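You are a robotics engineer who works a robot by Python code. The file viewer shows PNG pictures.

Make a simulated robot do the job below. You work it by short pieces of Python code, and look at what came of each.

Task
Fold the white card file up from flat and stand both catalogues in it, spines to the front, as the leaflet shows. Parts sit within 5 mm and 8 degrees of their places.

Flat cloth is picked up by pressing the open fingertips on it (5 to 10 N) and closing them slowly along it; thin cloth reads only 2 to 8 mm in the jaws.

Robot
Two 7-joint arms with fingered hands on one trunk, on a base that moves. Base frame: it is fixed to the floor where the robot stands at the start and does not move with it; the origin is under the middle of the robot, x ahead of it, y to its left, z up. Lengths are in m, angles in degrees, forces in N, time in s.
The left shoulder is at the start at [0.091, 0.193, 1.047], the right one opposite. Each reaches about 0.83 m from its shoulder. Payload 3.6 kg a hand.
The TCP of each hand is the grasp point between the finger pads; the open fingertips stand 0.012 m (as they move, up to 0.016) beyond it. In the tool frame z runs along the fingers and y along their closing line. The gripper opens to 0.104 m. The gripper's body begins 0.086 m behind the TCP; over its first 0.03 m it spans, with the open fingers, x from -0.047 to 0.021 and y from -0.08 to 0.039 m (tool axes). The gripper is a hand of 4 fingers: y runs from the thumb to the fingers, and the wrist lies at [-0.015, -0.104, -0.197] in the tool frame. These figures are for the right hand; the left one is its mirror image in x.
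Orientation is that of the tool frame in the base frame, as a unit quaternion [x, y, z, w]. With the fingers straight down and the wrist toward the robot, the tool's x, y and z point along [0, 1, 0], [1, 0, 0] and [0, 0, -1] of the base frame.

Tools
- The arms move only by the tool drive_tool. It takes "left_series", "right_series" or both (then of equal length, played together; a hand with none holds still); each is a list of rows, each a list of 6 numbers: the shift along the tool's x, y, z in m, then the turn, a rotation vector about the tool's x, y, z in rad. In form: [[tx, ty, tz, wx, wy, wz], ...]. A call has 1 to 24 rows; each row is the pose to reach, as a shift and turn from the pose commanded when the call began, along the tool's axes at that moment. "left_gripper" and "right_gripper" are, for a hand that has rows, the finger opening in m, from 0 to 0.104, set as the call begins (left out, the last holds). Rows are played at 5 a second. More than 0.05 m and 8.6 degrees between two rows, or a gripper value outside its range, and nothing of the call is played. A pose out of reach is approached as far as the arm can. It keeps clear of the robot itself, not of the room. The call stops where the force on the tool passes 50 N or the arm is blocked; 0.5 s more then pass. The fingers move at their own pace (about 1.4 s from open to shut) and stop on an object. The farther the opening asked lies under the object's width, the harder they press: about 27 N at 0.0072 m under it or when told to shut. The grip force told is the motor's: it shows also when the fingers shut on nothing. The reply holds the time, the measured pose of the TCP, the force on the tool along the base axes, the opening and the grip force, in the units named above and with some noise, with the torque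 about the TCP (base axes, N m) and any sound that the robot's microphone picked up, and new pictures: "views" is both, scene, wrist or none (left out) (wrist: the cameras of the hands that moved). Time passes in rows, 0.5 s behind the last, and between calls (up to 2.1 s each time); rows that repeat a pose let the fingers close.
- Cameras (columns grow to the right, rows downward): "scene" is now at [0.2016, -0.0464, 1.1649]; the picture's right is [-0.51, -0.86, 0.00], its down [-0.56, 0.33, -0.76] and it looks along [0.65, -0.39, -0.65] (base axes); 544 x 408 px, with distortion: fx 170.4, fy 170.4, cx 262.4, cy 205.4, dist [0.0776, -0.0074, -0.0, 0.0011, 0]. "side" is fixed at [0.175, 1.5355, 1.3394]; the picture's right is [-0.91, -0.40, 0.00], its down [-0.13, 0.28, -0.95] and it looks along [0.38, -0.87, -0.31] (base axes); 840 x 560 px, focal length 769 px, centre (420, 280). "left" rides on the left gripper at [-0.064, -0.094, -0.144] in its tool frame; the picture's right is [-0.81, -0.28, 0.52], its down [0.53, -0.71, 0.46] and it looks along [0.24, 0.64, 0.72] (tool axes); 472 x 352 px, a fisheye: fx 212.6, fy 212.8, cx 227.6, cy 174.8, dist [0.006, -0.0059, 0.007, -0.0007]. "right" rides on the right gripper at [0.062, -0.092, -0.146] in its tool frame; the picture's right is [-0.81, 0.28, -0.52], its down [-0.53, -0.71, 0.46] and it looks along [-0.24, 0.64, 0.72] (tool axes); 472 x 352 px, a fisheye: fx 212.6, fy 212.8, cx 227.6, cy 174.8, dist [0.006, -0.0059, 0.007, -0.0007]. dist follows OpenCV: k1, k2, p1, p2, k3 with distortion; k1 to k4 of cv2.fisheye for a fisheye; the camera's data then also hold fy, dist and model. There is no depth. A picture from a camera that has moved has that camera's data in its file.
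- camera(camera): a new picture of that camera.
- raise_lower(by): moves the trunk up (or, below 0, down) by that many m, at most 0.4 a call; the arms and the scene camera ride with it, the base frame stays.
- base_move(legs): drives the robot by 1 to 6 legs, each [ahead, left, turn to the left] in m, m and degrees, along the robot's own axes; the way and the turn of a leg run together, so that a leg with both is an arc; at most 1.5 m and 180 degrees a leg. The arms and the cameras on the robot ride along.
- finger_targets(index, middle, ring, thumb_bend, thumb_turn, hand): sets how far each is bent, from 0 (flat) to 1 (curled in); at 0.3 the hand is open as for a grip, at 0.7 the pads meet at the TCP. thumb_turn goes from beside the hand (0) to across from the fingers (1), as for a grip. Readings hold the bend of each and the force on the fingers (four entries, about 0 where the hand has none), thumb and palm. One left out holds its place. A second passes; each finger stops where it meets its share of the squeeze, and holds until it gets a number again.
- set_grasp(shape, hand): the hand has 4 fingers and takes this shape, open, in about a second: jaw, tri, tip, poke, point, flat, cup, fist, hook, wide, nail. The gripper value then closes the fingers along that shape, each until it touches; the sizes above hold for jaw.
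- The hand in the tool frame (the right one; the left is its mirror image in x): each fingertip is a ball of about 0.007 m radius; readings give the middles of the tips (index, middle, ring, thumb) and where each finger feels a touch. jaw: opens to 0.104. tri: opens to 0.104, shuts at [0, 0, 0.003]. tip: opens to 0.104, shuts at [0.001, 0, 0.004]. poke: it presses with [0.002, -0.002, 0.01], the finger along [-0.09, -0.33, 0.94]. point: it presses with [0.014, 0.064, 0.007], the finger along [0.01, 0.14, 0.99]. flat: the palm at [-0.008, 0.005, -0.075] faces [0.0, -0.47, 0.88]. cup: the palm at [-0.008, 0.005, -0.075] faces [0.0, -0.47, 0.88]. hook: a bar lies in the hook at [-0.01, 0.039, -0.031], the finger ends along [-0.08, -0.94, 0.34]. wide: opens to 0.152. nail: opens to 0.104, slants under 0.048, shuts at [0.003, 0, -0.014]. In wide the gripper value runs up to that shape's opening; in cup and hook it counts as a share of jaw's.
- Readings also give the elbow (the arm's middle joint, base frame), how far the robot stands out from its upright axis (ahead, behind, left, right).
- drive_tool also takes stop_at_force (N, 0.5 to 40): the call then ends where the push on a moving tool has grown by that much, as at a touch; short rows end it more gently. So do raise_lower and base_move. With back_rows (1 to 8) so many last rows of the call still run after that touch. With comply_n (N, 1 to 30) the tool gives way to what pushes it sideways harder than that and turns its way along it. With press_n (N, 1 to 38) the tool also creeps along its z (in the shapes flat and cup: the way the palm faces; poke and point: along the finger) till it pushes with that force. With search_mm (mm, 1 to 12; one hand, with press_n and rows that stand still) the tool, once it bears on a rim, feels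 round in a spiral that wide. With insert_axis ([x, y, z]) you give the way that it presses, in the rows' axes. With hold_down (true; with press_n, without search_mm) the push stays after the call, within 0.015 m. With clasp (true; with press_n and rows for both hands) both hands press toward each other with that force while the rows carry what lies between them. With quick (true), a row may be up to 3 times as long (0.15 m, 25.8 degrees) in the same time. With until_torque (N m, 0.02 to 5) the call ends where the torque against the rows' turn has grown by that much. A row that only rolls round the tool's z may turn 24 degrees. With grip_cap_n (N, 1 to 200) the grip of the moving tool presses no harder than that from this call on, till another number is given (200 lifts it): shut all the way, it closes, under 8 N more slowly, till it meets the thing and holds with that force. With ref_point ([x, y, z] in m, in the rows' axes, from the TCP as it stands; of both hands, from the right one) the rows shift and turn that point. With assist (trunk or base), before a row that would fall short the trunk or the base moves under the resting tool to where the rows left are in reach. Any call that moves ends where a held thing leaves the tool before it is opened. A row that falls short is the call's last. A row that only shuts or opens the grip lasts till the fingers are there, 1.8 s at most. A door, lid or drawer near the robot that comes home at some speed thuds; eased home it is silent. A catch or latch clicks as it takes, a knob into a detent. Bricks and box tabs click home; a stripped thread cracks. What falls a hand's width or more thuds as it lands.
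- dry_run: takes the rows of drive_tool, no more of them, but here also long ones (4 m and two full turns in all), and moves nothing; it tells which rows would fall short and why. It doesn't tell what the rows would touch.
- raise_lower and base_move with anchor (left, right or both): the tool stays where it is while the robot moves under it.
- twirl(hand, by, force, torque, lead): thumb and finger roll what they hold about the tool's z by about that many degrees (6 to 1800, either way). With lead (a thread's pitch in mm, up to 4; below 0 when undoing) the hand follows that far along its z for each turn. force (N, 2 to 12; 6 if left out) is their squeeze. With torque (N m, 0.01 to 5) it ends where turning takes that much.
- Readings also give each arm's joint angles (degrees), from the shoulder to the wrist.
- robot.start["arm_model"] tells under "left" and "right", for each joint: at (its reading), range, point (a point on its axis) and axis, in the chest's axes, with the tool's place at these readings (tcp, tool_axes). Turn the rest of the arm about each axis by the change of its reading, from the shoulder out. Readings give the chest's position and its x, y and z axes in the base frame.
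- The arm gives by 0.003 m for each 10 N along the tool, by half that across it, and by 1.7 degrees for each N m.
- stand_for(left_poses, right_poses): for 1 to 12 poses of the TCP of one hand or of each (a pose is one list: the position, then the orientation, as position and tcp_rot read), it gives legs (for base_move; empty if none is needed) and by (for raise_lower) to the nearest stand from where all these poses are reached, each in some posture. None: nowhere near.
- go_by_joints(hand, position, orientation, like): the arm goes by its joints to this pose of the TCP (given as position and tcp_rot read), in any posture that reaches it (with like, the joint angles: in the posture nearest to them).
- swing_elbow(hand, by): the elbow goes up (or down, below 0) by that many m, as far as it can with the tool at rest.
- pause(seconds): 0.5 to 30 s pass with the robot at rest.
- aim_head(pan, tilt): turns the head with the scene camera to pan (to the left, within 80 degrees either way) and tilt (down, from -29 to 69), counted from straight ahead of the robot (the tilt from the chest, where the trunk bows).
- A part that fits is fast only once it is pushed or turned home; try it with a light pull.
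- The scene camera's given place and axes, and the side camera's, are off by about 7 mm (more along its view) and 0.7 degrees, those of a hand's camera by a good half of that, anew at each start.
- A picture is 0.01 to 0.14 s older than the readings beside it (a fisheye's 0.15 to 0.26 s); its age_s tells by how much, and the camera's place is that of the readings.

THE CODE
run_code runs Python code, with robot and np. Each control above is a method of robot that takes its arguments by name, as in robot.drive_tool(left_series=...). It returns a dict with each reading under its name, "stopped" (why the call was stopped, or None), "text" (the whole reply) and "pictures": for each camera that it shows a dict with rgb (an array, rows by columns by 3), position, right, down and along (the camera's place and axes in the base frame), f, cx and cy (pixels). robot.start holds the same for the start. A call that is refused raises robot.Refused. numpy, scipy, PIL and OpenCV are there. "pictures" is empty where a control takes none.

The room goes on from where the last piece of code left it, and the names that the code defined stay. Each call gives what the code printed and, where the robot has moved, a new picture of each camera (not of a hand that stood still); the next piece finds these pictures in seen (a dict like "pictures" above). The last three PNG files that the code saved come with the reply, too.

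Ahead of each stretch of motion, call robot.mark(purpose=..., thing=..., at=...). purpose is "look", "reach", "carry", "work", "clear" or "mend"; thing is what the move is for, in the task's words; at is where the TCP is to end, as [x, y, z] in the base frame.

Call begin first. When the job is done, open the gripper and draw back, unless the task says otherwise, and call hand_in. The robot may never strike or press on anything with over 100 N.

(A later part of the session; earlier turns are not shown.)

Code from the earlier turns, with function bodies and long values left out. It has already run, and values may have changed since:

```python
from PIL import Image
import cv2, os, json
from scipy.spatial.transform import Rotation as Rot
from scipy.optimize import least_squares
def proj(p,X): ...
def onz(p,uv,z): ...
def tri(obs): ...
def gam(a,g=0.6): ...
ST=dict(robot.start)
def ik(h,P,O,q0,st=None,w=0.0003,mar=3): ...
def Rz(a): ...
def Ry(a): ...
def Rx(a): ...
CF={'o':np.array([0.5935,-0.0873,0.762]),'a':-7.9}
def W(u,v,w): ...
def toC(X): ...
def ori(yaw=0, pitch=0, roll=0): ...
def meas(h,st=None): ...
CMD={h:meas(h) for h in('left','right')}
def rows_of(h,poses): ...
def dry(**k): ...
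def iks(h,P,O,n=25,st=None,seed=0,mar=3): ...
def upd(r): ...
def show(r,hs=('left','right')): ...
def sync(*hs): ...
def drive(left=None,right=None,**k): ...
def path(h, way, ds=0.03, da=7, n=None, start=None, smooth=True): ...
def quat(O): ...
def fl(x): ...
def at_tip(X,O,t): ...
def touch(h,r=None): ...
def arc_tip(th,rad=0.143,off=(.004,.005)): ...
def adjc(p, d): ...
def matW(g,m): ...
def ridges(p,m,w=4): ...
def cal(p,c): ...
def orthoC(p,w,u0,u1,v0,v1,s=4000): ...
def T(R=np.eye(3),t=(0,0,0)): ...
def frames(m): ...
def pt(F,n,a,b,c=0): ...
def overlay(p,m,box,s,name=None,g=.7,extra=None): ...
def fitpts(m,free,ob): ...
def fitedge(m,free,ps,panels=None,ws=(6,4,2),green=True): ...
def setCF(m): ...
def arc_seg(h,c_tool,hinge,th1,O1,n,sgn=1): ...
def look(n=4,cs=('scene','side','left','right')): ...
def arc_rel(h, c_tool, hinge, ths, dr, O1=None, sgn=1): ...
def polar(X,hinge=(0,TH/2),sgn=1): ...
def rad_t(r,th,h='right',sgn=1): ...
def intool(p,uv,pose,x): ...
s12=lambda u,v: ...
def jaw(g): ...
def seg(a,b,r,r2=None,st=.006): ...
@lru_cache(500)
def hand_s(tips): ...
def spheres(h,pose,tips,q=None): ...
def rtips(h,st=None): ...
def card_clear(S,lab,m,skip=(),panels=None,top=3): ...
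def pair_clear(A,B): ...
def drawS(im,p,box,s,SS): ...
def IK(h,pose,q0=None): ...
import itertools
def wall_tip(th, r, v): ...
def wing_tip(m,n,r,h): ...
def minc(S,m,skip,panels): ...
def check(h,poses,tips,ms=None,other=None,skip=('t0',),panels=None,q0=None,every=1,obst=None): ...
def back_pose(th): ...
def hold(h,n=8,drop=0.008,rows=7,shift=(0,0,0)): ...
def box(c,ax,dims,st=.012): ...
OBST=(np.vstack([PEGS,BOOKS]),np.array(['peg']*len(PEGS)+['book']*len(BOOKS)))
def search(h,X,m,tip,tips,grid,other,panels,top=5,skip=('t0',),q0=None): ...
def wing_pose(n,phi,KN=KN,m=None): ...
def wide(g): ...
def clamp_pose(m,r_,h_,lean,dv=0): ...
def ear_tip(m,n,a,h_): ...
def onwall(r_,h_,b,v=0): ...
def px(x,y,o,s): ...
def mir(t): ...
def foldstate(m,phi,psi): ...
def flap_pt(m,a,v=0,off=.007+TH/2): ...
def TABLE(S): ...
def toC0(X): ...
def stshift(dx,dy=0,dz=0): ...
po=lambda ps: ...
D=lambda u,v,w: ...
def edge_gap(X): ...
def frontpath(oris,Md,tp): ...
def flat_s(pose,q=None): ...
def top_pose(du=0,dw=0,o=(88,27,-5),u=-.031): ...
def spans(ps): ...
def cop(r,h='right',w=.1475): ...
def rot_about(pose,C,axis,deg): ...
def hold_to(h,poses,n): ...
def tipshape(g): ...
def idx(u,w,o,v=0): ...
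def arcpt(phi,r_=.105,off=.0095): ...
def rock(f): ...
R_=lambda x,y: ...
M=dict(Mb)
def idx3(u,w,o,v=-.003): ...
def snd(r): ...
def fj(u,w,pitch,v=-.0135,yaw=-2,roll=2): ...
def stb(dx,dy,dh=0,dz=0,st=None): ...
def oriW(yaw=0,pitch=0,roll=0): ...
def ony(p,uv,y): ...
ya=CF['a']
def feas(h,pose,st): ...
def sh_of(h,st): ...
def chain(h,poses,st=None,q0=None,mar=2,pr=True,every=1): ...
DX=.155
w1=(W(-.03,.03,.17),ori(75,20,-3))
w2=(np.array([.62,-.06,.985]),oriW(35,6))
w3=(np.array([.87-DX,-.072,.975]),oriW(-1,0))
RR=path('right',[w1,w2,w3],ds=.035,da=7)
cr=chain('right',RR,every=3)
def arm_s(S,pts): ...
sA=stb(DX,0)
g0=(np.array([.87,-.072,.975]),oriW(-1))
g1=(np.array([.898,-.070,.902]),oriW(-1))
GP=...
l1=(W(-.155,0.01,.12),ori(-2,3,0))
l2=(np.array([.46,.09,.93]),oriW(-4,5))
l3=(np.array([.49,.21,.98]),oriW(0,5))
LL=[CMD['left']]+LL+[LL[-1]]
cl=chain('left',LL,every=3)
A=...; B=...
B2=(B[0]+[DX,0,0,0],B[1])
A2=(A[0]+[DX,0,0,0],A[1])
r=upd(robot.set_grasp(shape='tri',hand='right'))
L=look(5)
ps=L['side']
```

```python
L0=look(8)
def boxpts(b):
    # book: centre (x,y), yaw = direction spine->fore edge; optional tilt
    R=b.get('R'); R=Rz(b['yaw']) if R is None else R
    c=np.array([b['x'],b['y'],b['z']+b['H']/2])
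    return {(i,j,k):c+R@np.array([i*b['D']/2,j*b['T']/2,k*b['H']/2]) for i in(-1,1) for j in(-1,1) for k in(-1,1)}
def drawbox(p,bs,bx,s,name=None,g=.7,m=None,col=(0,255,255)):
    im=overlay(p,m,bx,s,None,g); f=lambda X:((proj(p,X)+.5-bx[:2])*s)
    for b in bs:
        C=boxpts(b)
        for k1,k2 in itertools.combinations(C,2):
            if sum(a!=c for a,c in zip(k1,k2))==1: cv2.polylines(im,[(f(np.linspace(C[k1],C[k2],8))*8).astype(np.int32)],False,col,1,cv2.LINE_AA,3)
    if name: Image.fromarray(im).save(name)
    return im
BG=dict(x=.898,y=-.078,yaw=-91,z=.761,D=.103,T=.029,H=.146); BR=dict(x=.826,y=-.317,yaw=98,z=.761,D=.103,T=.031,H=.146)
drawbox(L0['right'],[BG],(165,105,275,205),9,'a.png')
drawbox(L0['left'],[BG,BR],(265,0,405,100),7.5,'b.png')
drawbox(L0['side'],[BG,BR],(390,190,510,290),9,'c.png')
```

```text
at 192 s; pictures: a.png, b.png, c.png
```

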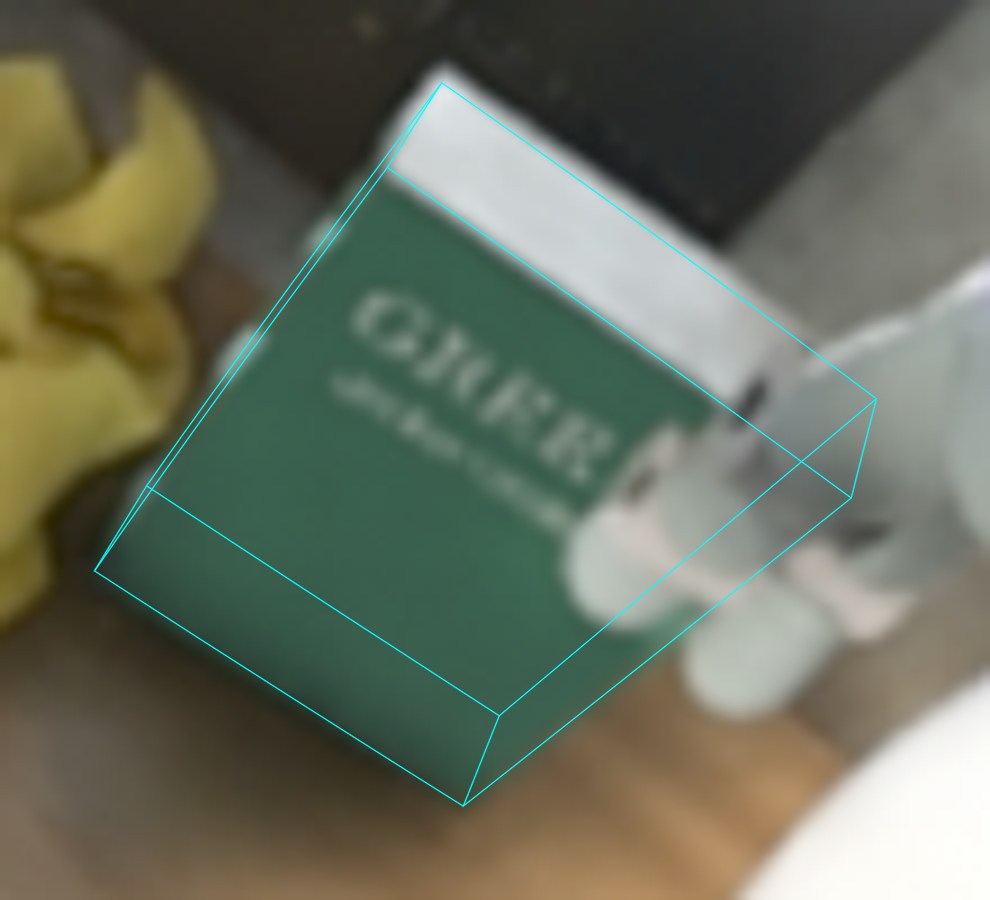

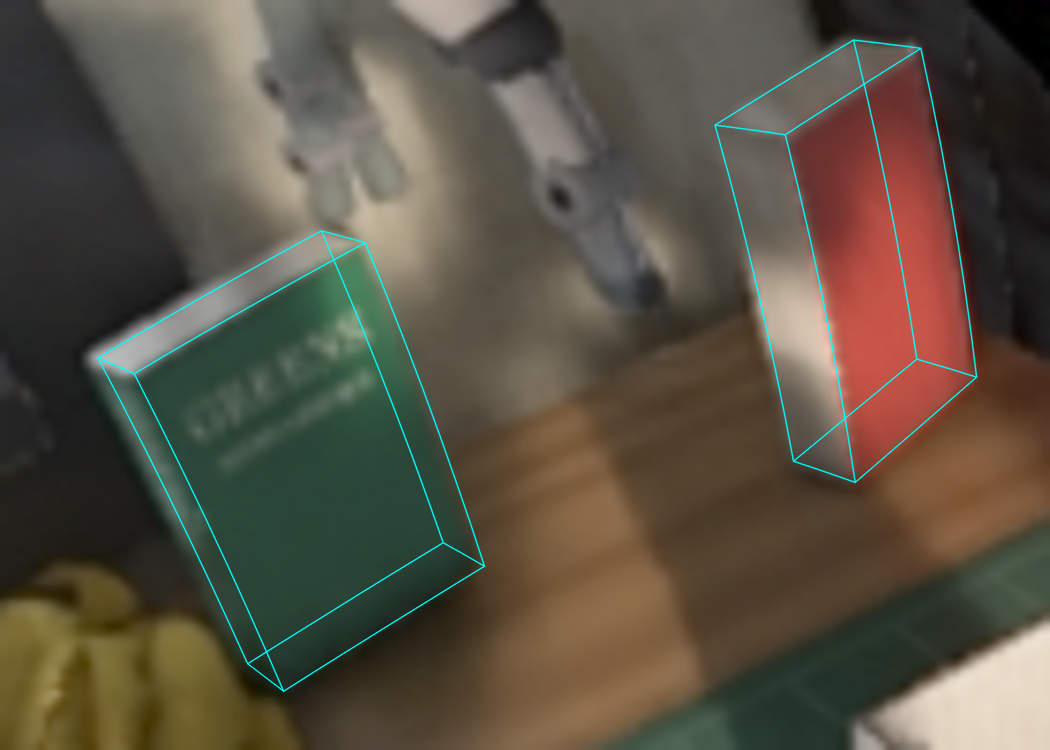

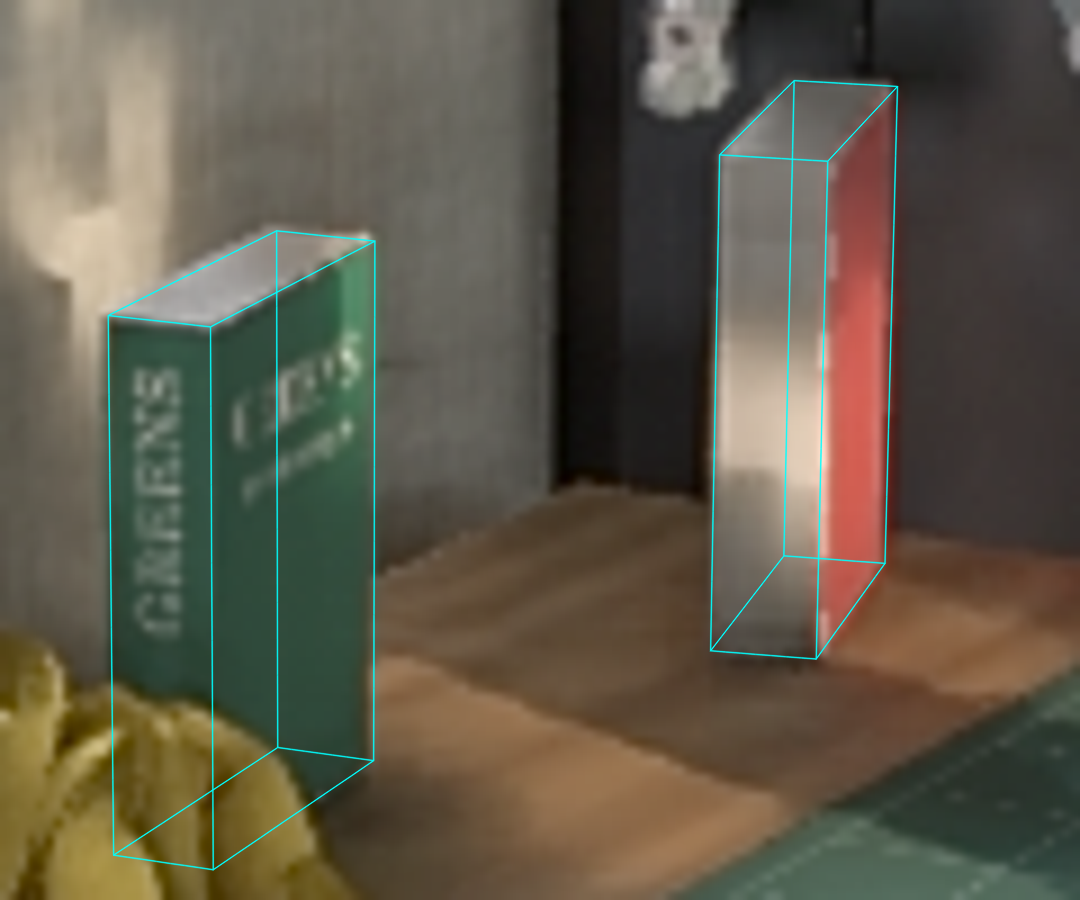

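```python
X,e=tri([(L0['side'],np.array([419.,108])),(L0['right'],np.array([408.,109])),(L0['scene'],np.array([215.,104]))]); print('switch',X.round(3),e)
Xs,e=tri([(L0['right'],px(527,116,(0,0),2.2)),(L0['scene'],np.array([153.,154])),(L0['side'],np.array([313.,203]))]); print('window corner',Xs.round(3),e)
wall=lambda y:X[0]+(y-X[1])*np.tan(np.radians(7.4))
print('wall x at y=-.07',wall(-.07))
if wall(-.07)>1.0:
    robot.mark(purpose='reach',thing='green catalogue',at=fl(CMD['right'][0]+[DX,0,0]))
    r=upd(robot.base_move(legs=[[DX,0,0]])); sync('left','right'); show(r); print(r['robot x, y, heading'],r['chest position'])
    L=look(6)
    BG.update(T=.031,H=.147); BR.update(H=.147)
    drawbox(L['right'],[BG],(100,120,340,330),4.5,'a.png')
    drawbox(L['scene'],[BG,BR],(120,160,340,400),4.2,'b.png',m=M)
```

```text
switch [ 0.986 -0.292  1.145] [array([-0. , -0.3]), array([-0.3,  0.5]), array([-0.1, -0.1])]
window corner [1.129 0.003 0.942] [array([-0.2,  0.5]), array([-0.5, -1.1]), array([0.5, 1.4])]
wall x at y=-.07 1.0148270316798411
t 194.4 stopped: None {}
left tcp(card) [0.0414 0.2852 0.2158] cmd-meas [0. 0. 0.] ang 0.0 F(card) [-0.2 -0.  -0.3] gap 0.0359 grip 0.2 ff [0.1, 0.0, 0.0, 0.0, 0.1, 0.0]
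   tips(card) [[0.0663, 0.2827, 0.2136], [0.0634, 0.2988, 0.2154], [0.0623, 0.3147, 0.2173], [0.0176, 0.2829, 0.2109]] q [54.5, 28.7, -9.6, 131.1, 26.0, -108.0, 26.5]
right tcp(card) [0.2982 0.035  0.2096] cmd-meas [0. 0. 0.] ang 0.0 F(card) [-0.5  0.5  0. ] gap 0.102 grip 0.0 ff [0.0, 0.1, 0.1, 0.0, 0.0, 0.1]
   tips(card) [[0.3556, 0.0501, 0.2079], [0.3576, 0.0319, 0.206], [0.2942, 0.0096, 0.2645], [0.2382, 0.0283, 0.2077]] q [100.8, 12.6, -56.4, 58.9, 37.1, -76.1, 37.9]
[0.1548, -0.0001, -0.1] [0.2056, 0.0002, 1.1875]
at 194 s; pictures: scene, right, left, side, a.png, b.png
```

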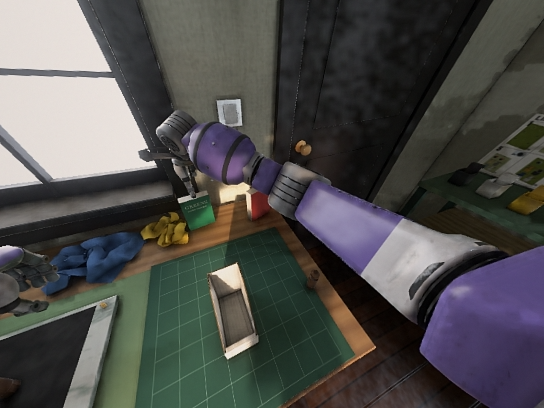

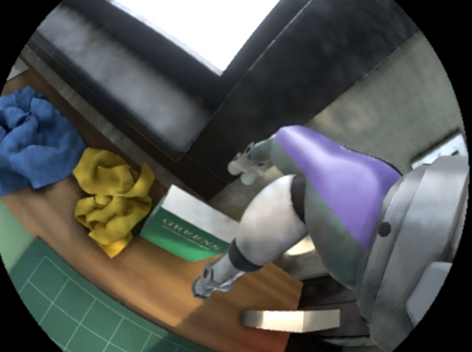

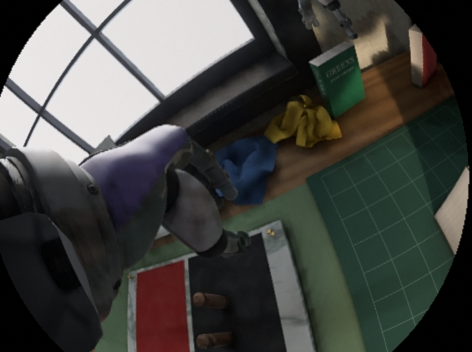

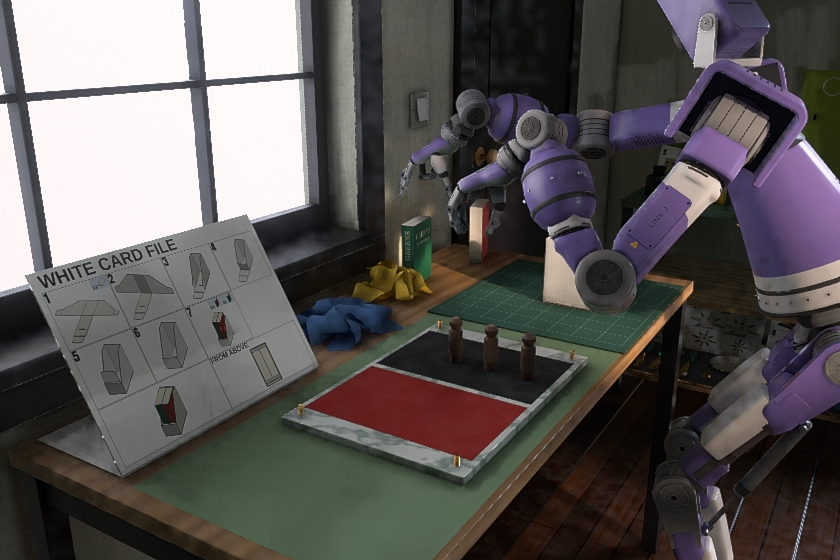

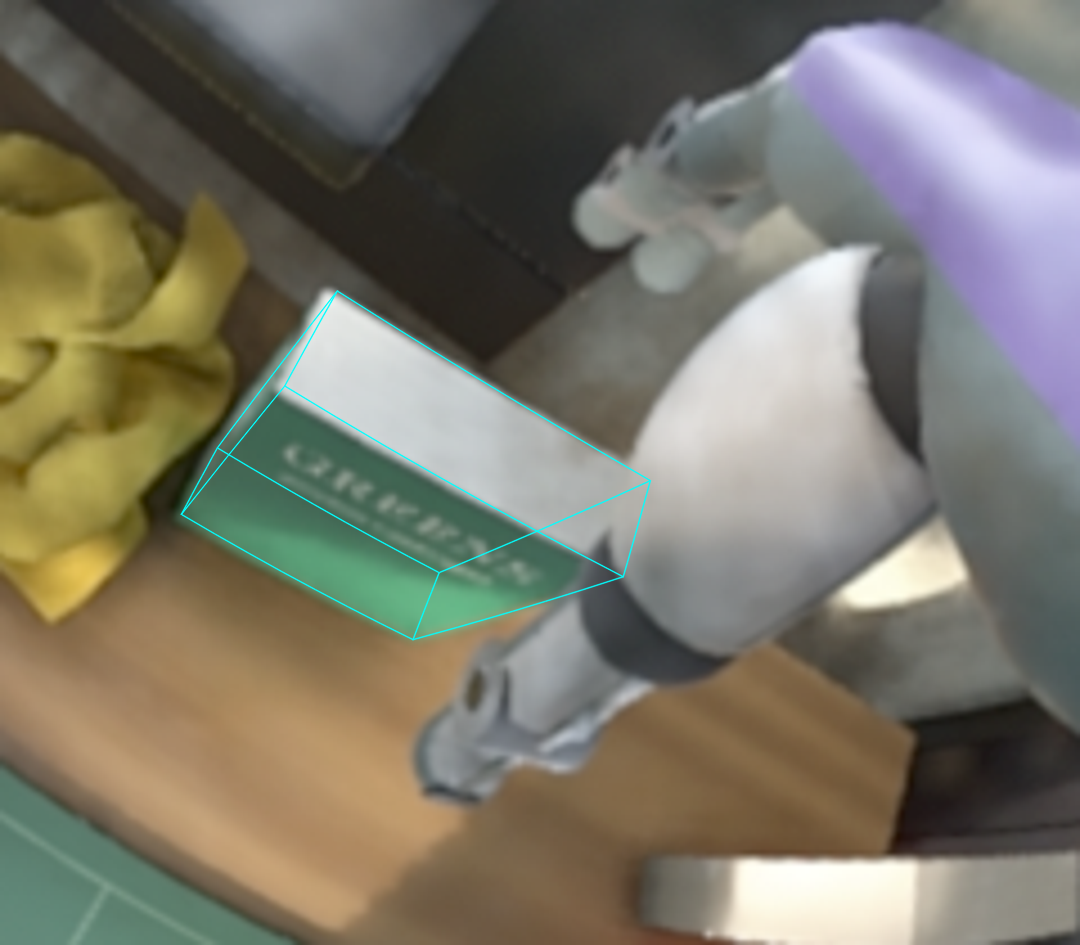

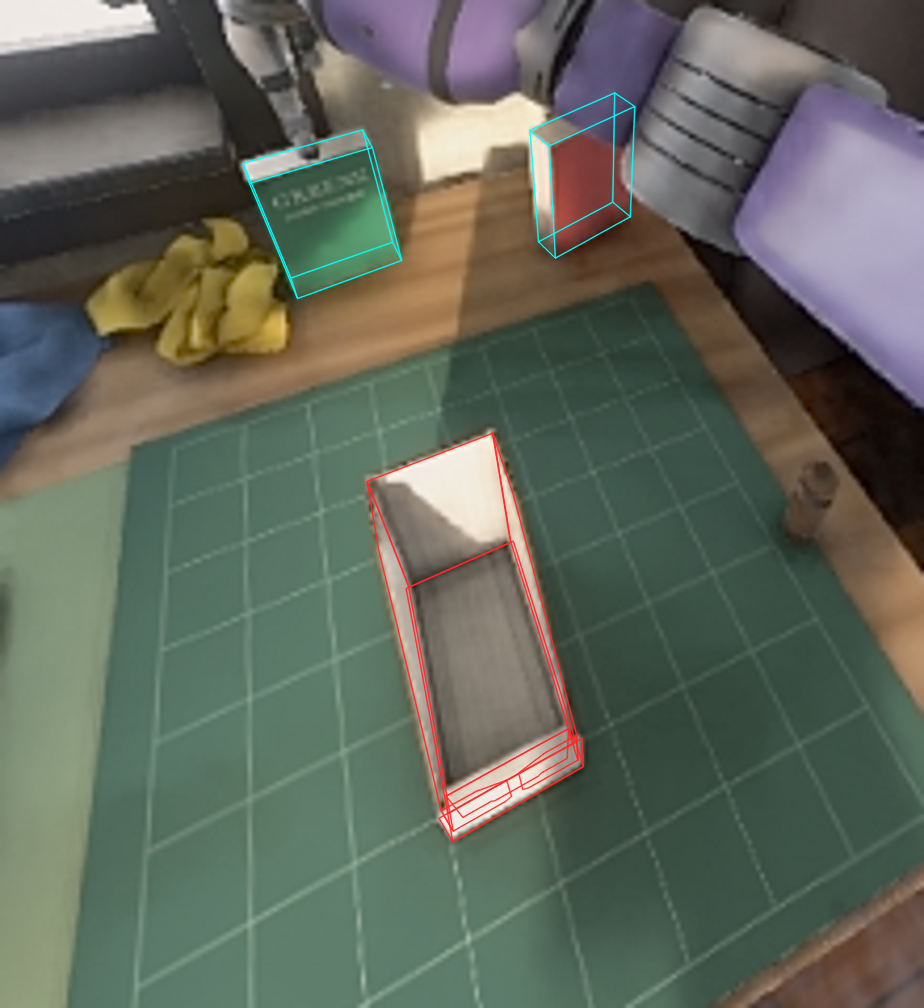

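```python
def fitbox(b,free,ob,pr=True):
    def mk(v): d=dict(b); d.update(zip(free,map(float,v))); return d
    def res(v):
        C=boxpts(mk(v)); return np.concatenate([proj(p,C[k])[0]-uv for p,k,uv in ob])
    o=least_squares(res,[b[k] for k in free],x_scale=[1 if k=='yaw' else .001 for k in free],loss='soft_l1',f_scale=.7)
    if pr: print('res',o.fun.round(1))
    return mk(o.x)
TBS,TFS,BFS,BFF,TFF,TBF=(-1,1,1),(-1,-1,1),(-1,-1,-1),(1,-1,-1),(1,-1,1),(1,1,1)
ob=[(L['right'],k,px(*uv,(100,120),4.5)) for k,uv in((TBS,(328,289)),(TFS,(276,390)),(BFS,(182,516)),(BFF,(414,642)))]
ob+=[(L0['right'],k,px(*uv,(165,105),9)) for k,uv in((TBS,(445,68)),(TFS,(383,173)),(BFS,(97,568)),(BFF,(465,805)))]
ob+=[(L0['left'],k,px(*uv,(265,0),7.5)) for k,uv in((TBS,(88,356)),(TFS,(130,376)),(TFF,(366,243)),(BFF,(483,568)),(BFS,(284,692)))]
ob+=[(L0['side'],k,px(*uv,(390,190),9)) for k,uv in((TBS,(108,317)),(TFS,(216,327)),(TFF,(372,237)),(TBF,(270,226)),(BFF,(372,760)))]
BG=fitbox(BG,['x','y','yaw','D','T','H','z'],ob); print(BG, BG['z']+BG['H'])
drawbox(L['right'],[BG],(125,165,255,275),8,'a.png')
drawbox(L['scene'],[BG,BR],(170,175,280,240),9.5,'b.png')
drawbox(L['left'],[BG,BR],(295,15,450,130),6.5,'c.png')
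```

```text
res [ 0.7  0.1  0.5 -0.3 -0.9 -0.2 -0.1 -0.9 -0.8  0.7 -0.4 -0.4 -1.   0.6 -0.1  0.1  0.6  0.2  0.5 -0.2 -0.1 -0.3  0.1 -0.5 -0.1 -0.  -0.5 -0.4  0.1
 -0.2  0.5  0.2 -0.3  0.2  0.4 -0.4]
{'x': 0.897909578687483, 'y': -0.0772154979323638, 'yaw': -90.0402744939179, 'z': 0.7622387817975524, 'D': 0.10377905069089935, 'T': 0.03192886281000641, 'H': 0.14545152665501154} 0.907690308452564
at 194 s; pictures: a.png, b.png, c.png
```

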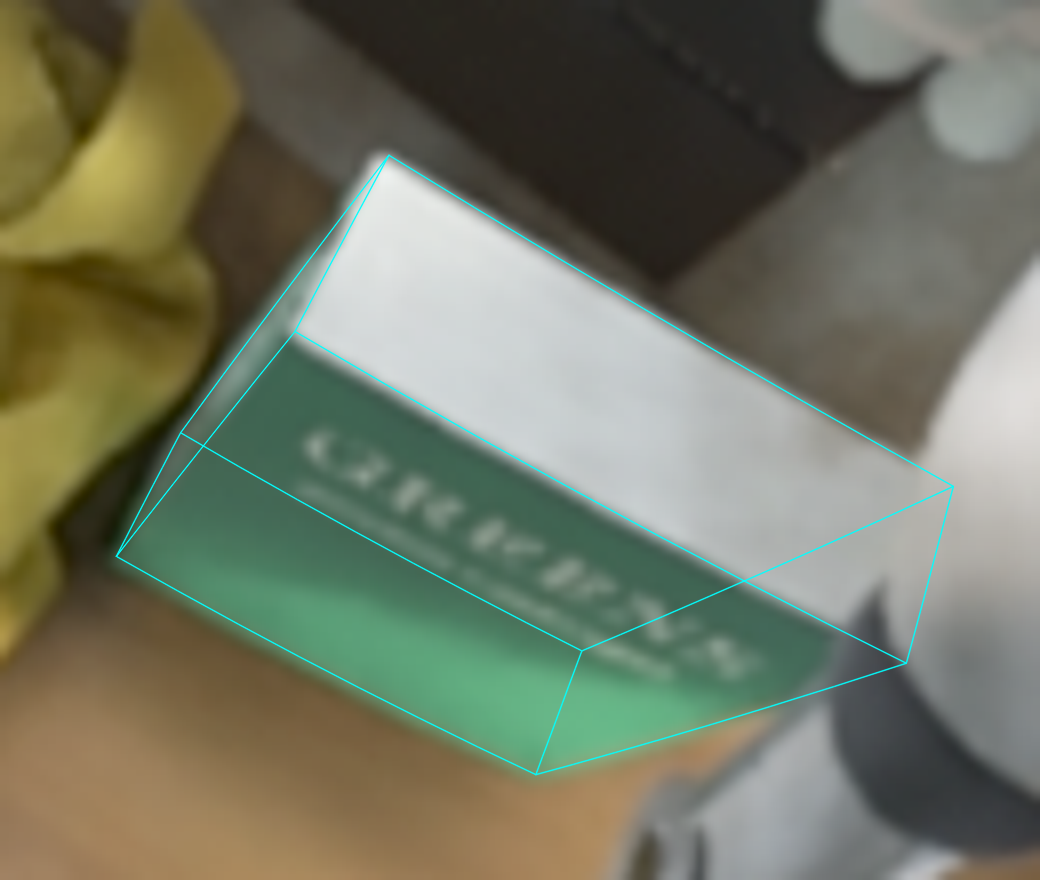

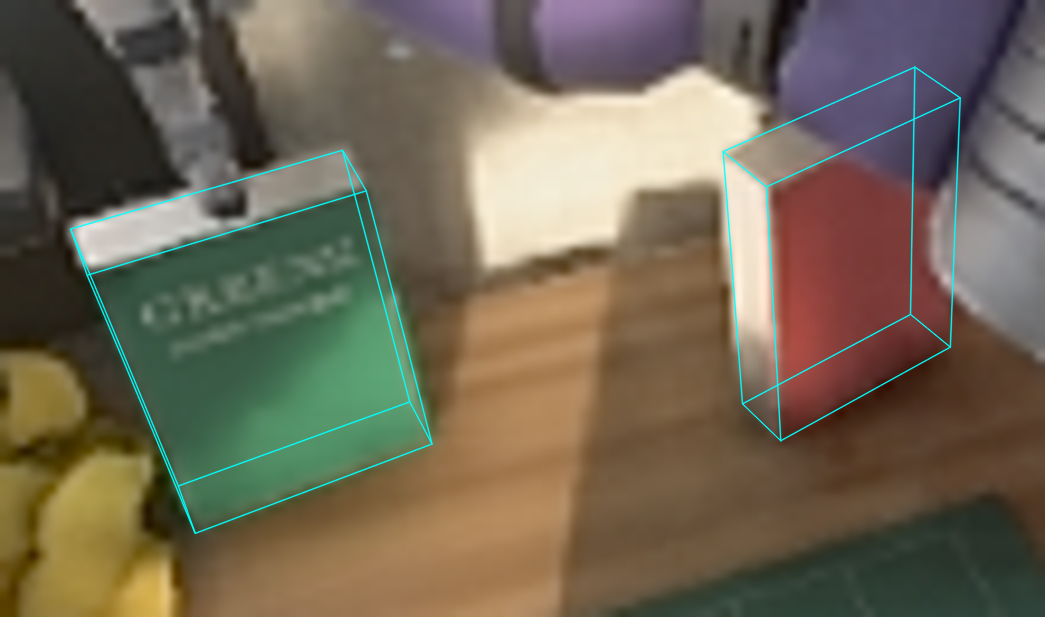

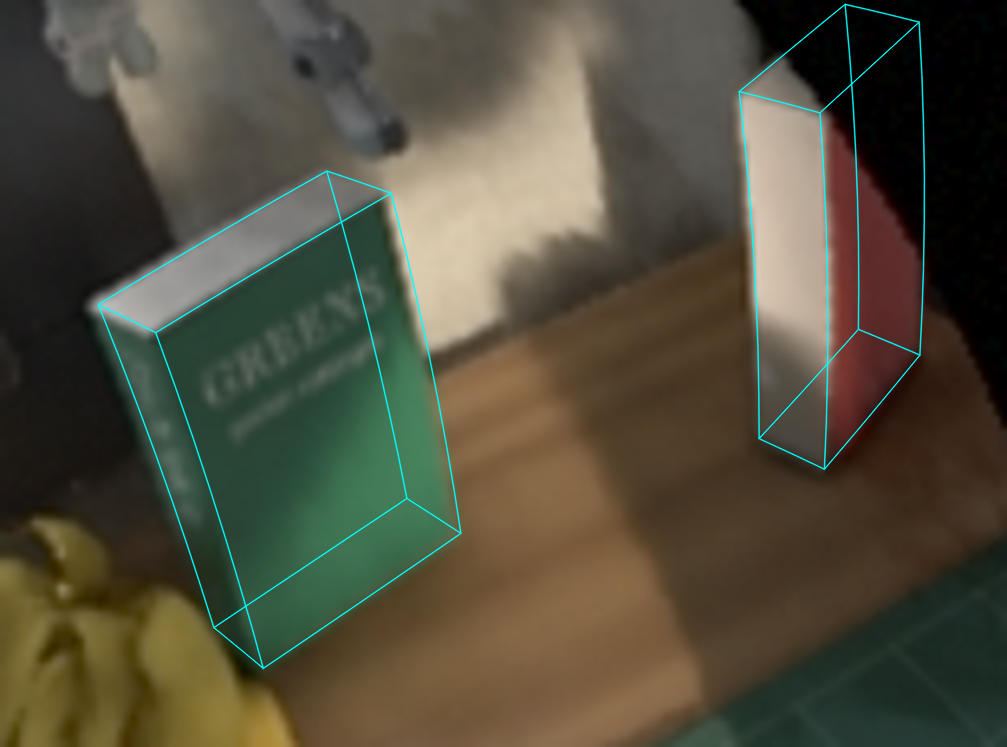

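```python
print(ST['right_fingertips'])
Og=oriW(BG['yaw']+90); top=BG['z']+BG['H']
gP=np.array([BG['x'],BG['y']+.010,top-.0085])
rows=path('right',[(gP+[-.008,0,.048],Og),(gP+[0,0,.028],Og)],ds=.022)
rows+=path('right',[(gP,Og)],n=3,start=rows[-1])
print(dry(right=rows)['text'][:40])
robot.mark(purpose='reach',thing='green catalogue',at=fl(gP))
r=drive(right=rows,right_gripper=0.058,grip_cap_n=200,views='none'); show(r,('right',)); print(r['right_fingertips'],meas('right')[0]-gP)
L=look(4)
drawbox(L['right'],[BG],(100,110,340,330),4.5,'a.png')
drawbox(L['side'],[BG],(380,170,470,290),8,'b.png')
```

```text
[[0.0087, 0.0587, 0.0018], [-0.0096, 0.0586, 0.0038], [-0.0249, -0.0067, -0.0548], [0.0001, -0.0604, 0.0017]]
every row is in reach
right fingertips at the last pose, as now bent (base frame): [[0.957, -0.059, 0.897], [0.957, -0.077, 0.895], [0.891, -0.093, 0.954], [0.838, -0.068, 0.897]]
every row is in reach
right fingertips a
t 196.5 stopped: None {}
right tcp(card) [0.3269 0.0435 0.1354] cmd-meas [-0.0007  0.0012 -0.    ] ang 0.2 F(card) [ 0.3  0.4 -0.4] gap 0.0578 grip 0.1 ff [0.0, 0.0, 0.1, 0.0, 0.1, 0.0]
   tips(card) [[0.3613, 0.0565, 0.1314], [0.3633, 0.0393, 0.1308], [0.3233, 0.0181, 0.1903], [0.2905, 0.039, 0.1323]] q [98.8, 4.5, -56.7, 38.3, 35.6, -61.2, 31.3]
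[[0.0086, 0.0358, 0.004], [-0.0087, 0.0356, 0.0046], [-0.0249, -0.0067, -0.0548], [0.0001, -0.0367, 0.0031]] [ 0.0005 -0.0013  0.    ]
at 197 s; pictures: scene, right, side, a.png, b.png
```

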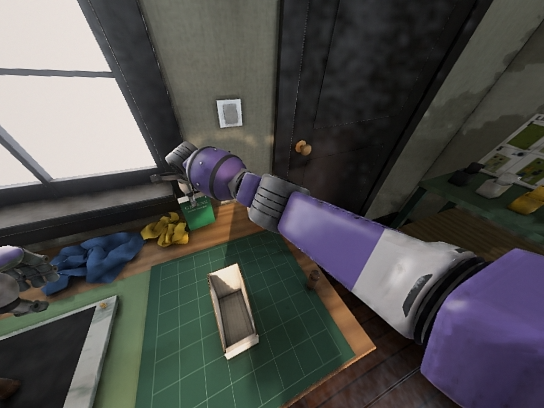

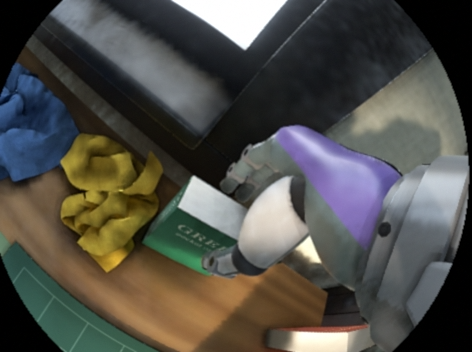

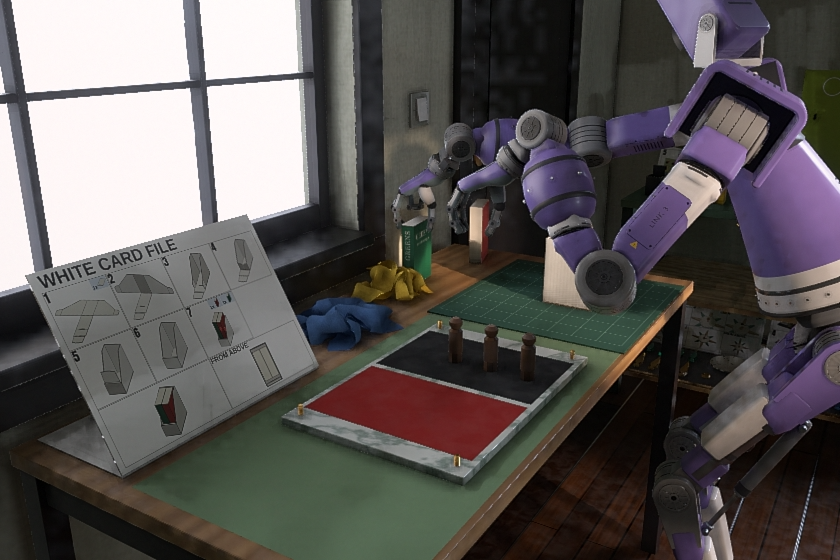

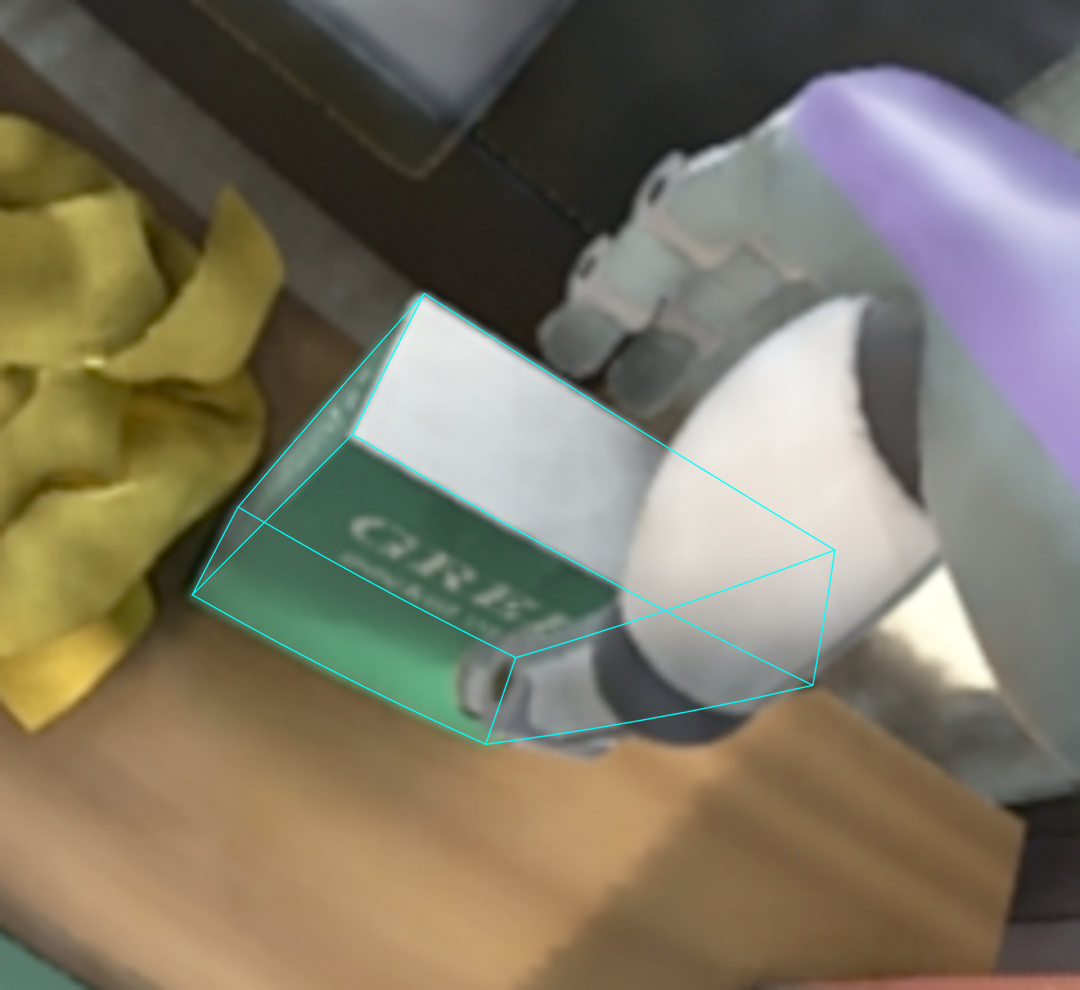

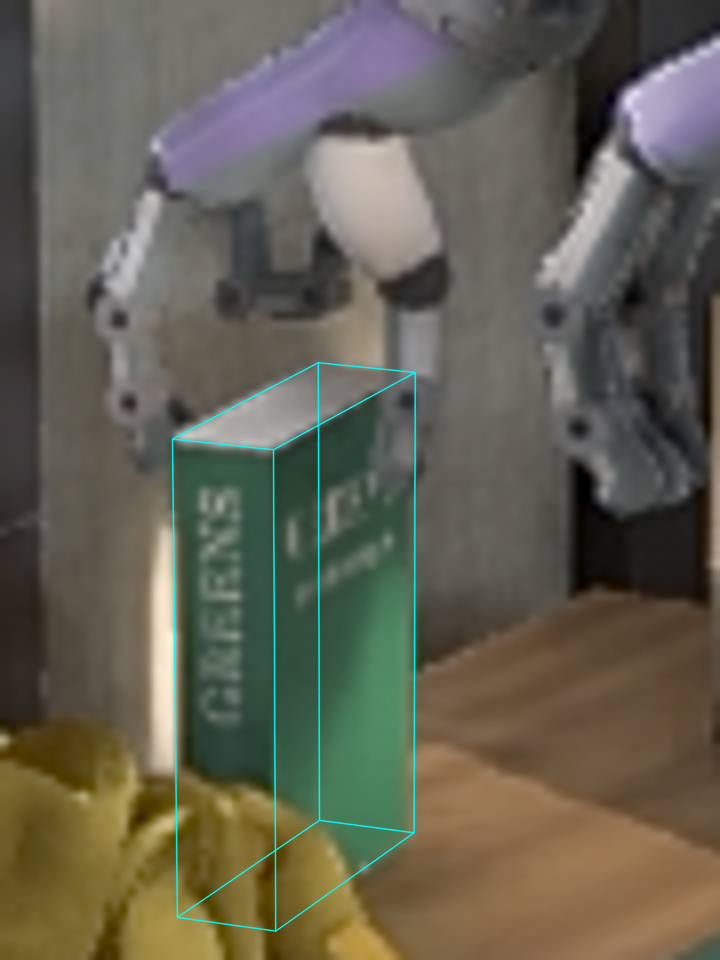

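```python
robot.mark(purpose='reach',thing='green catalogue',at=fl(gP))
r=drive(right=[CMD['right']],right_gripper=0.018,views='none'); show(r,('right',)); print(r['right_fingertips'],r['right_touch'],r['right_mean force'] if 'right_mean force' in r else '')
Lg=look(5)
drawbox(Lg['right'],[BG],(100,110,340,330),4.5,'a.png')
drawbox(Lg['side'],[BG],(380,170,470,290),8,'b.png')
```

```text
t 198.0 stopped: None {}
right tcp(card) [0.3264 0.0435 0.1352] cmd-meas [-0.0001  0.0012  0.0002] ang 0.2 F(card) [ 1.3 -1.   0.5] gap 0.0233 grip 24.9 ff [13.0, 12.2, 0.1, 0.0, 24.6, 0.0]
   tips(card) [[0.3436, 0.0538, 0.131], [0.3477, 0.037, 0.131], [0.3228, 0.0184, 0.1969], [0.3053, 0.0412, 0.1317]] q [98.7, 4.7, -56.7, 38.8, 35.5, -61.3, 31.6]
[[0.008, 0.0184, 0.0042], [-0.0091, 0.0203, 0.0042], [-0.0247, -0.0067, -0.0616], [0.0003, -0.0212, 0.0035]] [[0.0078, 0.0154, 0.0042], [-0.0096, 0.0162, 0.0044], None, [-0.0005, -0.0172, 0.0029]] [-0.05, -0.37, 0.08]
at 198 s; pictures: scene, right, side, a.png, b.png
```

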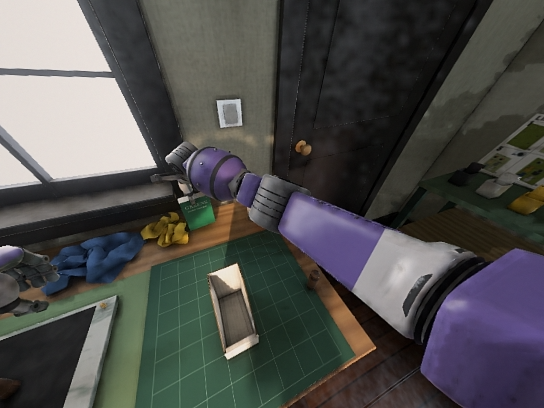

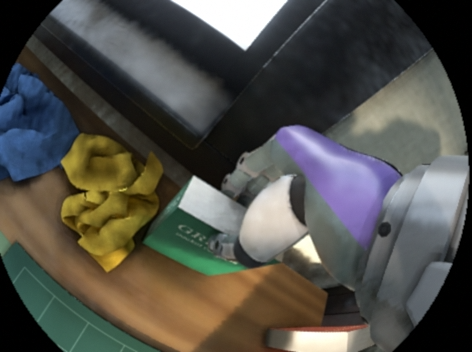

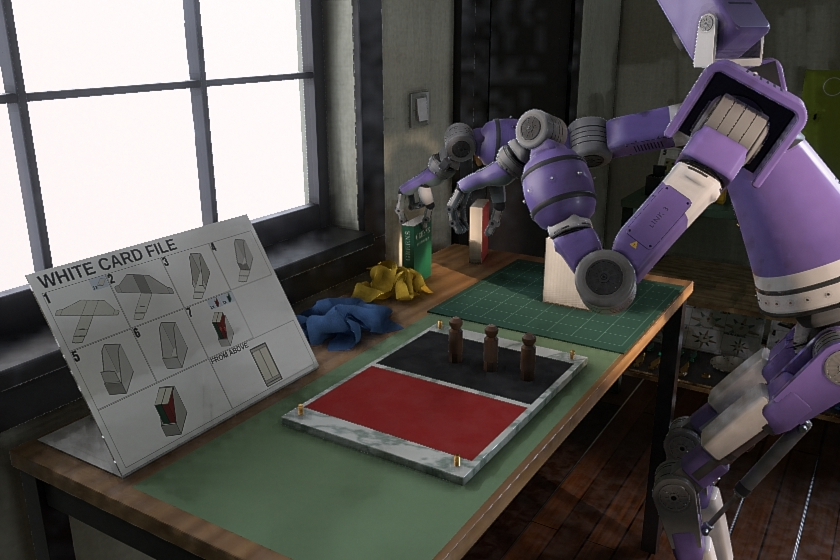

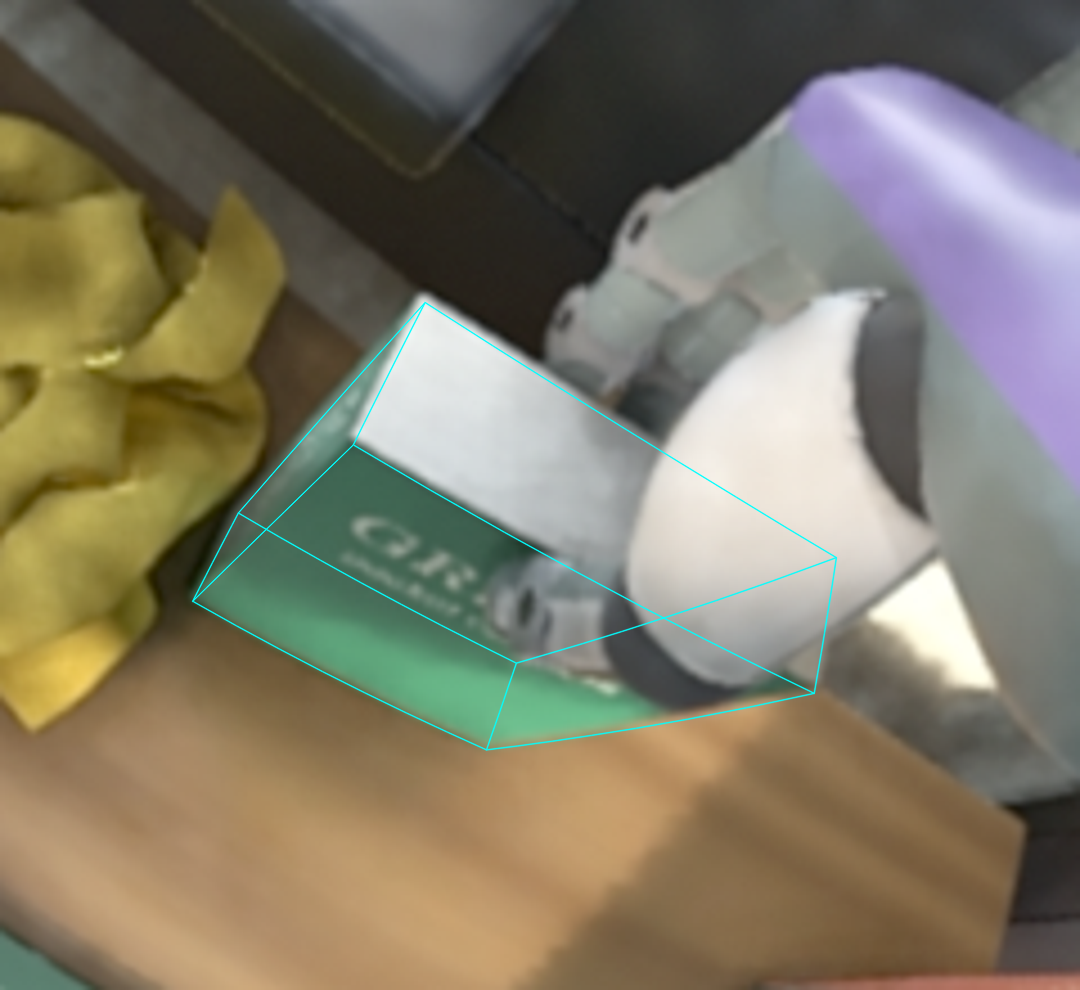

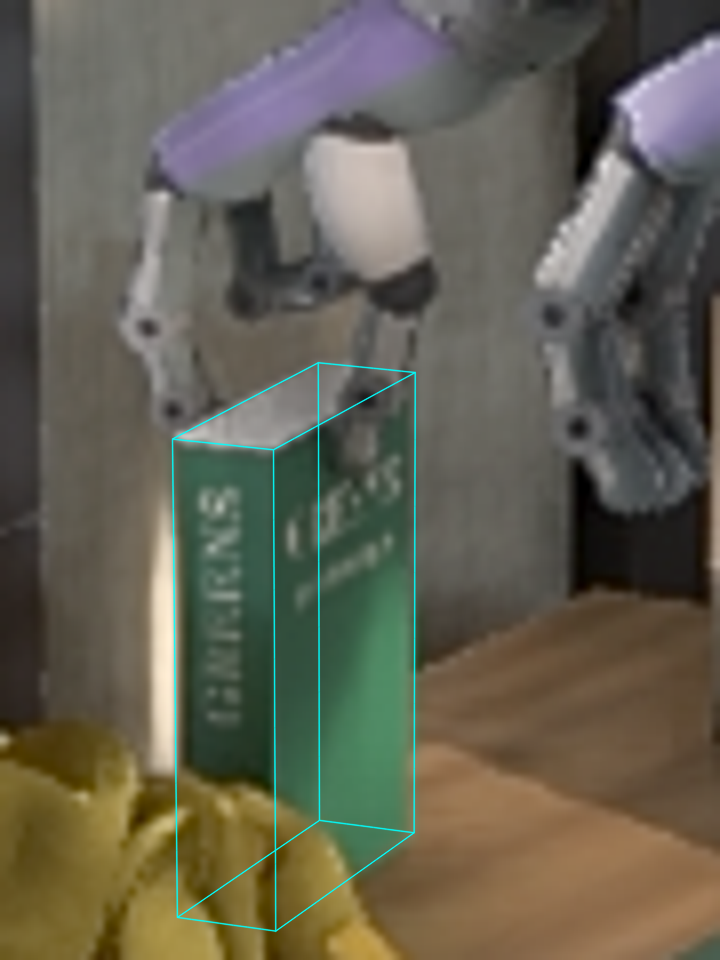

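```python
def rel(b,pose):
    R=b.get('R'); R=Rz(b['yaw']) if R is None else R
    c=np.array([b['x'],b['y'],b['z']+b['H']/2]); return pose[1].T@(c-pose[0]),pose[1].T@R
def held(b,g,pose):
    c=pose[0]+pose[1]@g[0]; R=pose[1]@g[1]; d=dict(b); d.update(x=c[0],y=c[1],z=c[2]-b['H']/2,R=R); return d
def tcp_for(g,c,R): O=R@g[1].T; return (np.array(c)-O@g[0],O)
GG=rel(BG,(meas('right')[0],CMD['right'][1])); print(GG[0],Rot.from_matrix(GG[1]).as_rotvec())
over=tcp_for(GG,W(-.0645,.010,.162+BG['H']/2),Rz(CF['a']))
print(toC(over[0]))
way=[(gP+[-.004,-.002,.055],Og),(np.array([.82,-.068,1.02]),oriW(18)),(np.array([.67,-.058,1.066]),oriW(52)),over]
rows=path('right',[way[0]],n=3); rows+=path('right',way[1:],ds=.032,da=6,start=way[0]); print(len(rows))
print(dry(right=rows)['text'][:40]); _=chain('right',rows,every=4)
robot.mark(purpose='carry',thing='green catalogue',at=fl(over[0]))
r=drive(right=rows,views='none'); show(r,('right',)); print(r['right_fingertips'],r['right_touch'],r['right_ft_torque'])
Lg2=look(6)
bh=held(BG,GG,meas('right'))
drawbox(Lg2['right'],[bh],(90,130,330,352),4.5,'a.png',m=M)
drawbox(Lg2['scene'],[bh],(150,200,310,380),5.5,'b.png',m=M)
drawbox(Lg2['side'],[bh],(510,130,650,320),5.5,'c.png',m=M)
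```

```text
[-0.0088  0.      0.064 ] [0.     3.1416 0.    ]
[-0.0733  0.01    0.2988]
18
every row is in reach
right fingertips at the last pose, as now bent (base frame): [[0.491, -0.031, 1.059], [0.509, -0.032, 1.059], [0.521, -0.061, 1.124], [0.495, -0.072, 1.06]]
every row is in reach
right fingertips a
0 OK [100   6 -56  42  36 -64  32] elb [ 0.53 -0.2   1.1 ] d 0.582
4 OK [100  17 -54  67  44 -77  28] elb [ 0.52 -0.26  1.1 ] d 0.532
8 OK [ 97  28 -49  93  59 -86  17] elb [ 0.5  -0.32  1.1 ] d 0.456
12 OK [ 94  35 -44 111  76 -90   8] elb [ 0.48 -0.35  1.09] d 0.388
16 OK [ 89  39 -39 130  90 -91   4] elb [ 0.46 -0.38  1.08] d 0.307
17 OK [ 89  40 -38 134  94 -91   3] elb [ 0.46 -0.38  1.08] d 0.288
t 202.2 stopped: None {}
right tcp(card) [-0.0734  0.0106  0.3   ] cmd-meas [ 0.0001 -0.0006 -0.0012] ang 0.3 F(card) [ 0.3  0.4 -3.4] gap 0.0233 grip 21.0 ff [10.5, 9.5, 0.0, 0.1, 19.9, 0.1]
   tips(card) [[-0.0815, 0.029, 0.2957], [-0.0653, 0.0296, 0.296], [-0.0491, 0.0063, 0.3647], [-0.0736, -0.0111, 0.297]] q [88.4, 39.6, -37.8, 134.2, 94.0, -91.7, 2.8]
[[0.008, 0.0184, 0.0042], [-0.0082, 0.019, 0.004], [-0.0244, -0.0045, -0.0646], [0.0003, -0.0217, 0.003]] [[0.0078, 0.0152, 0.0038], [-0.0072, 0.0146, 0.0041], None, [-0.0011, -0.0165, 0.003]] [0.02, 0.02, 0.0]
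at 202 s; pictures: scene, right, side, a.png, b.png, c.png
```

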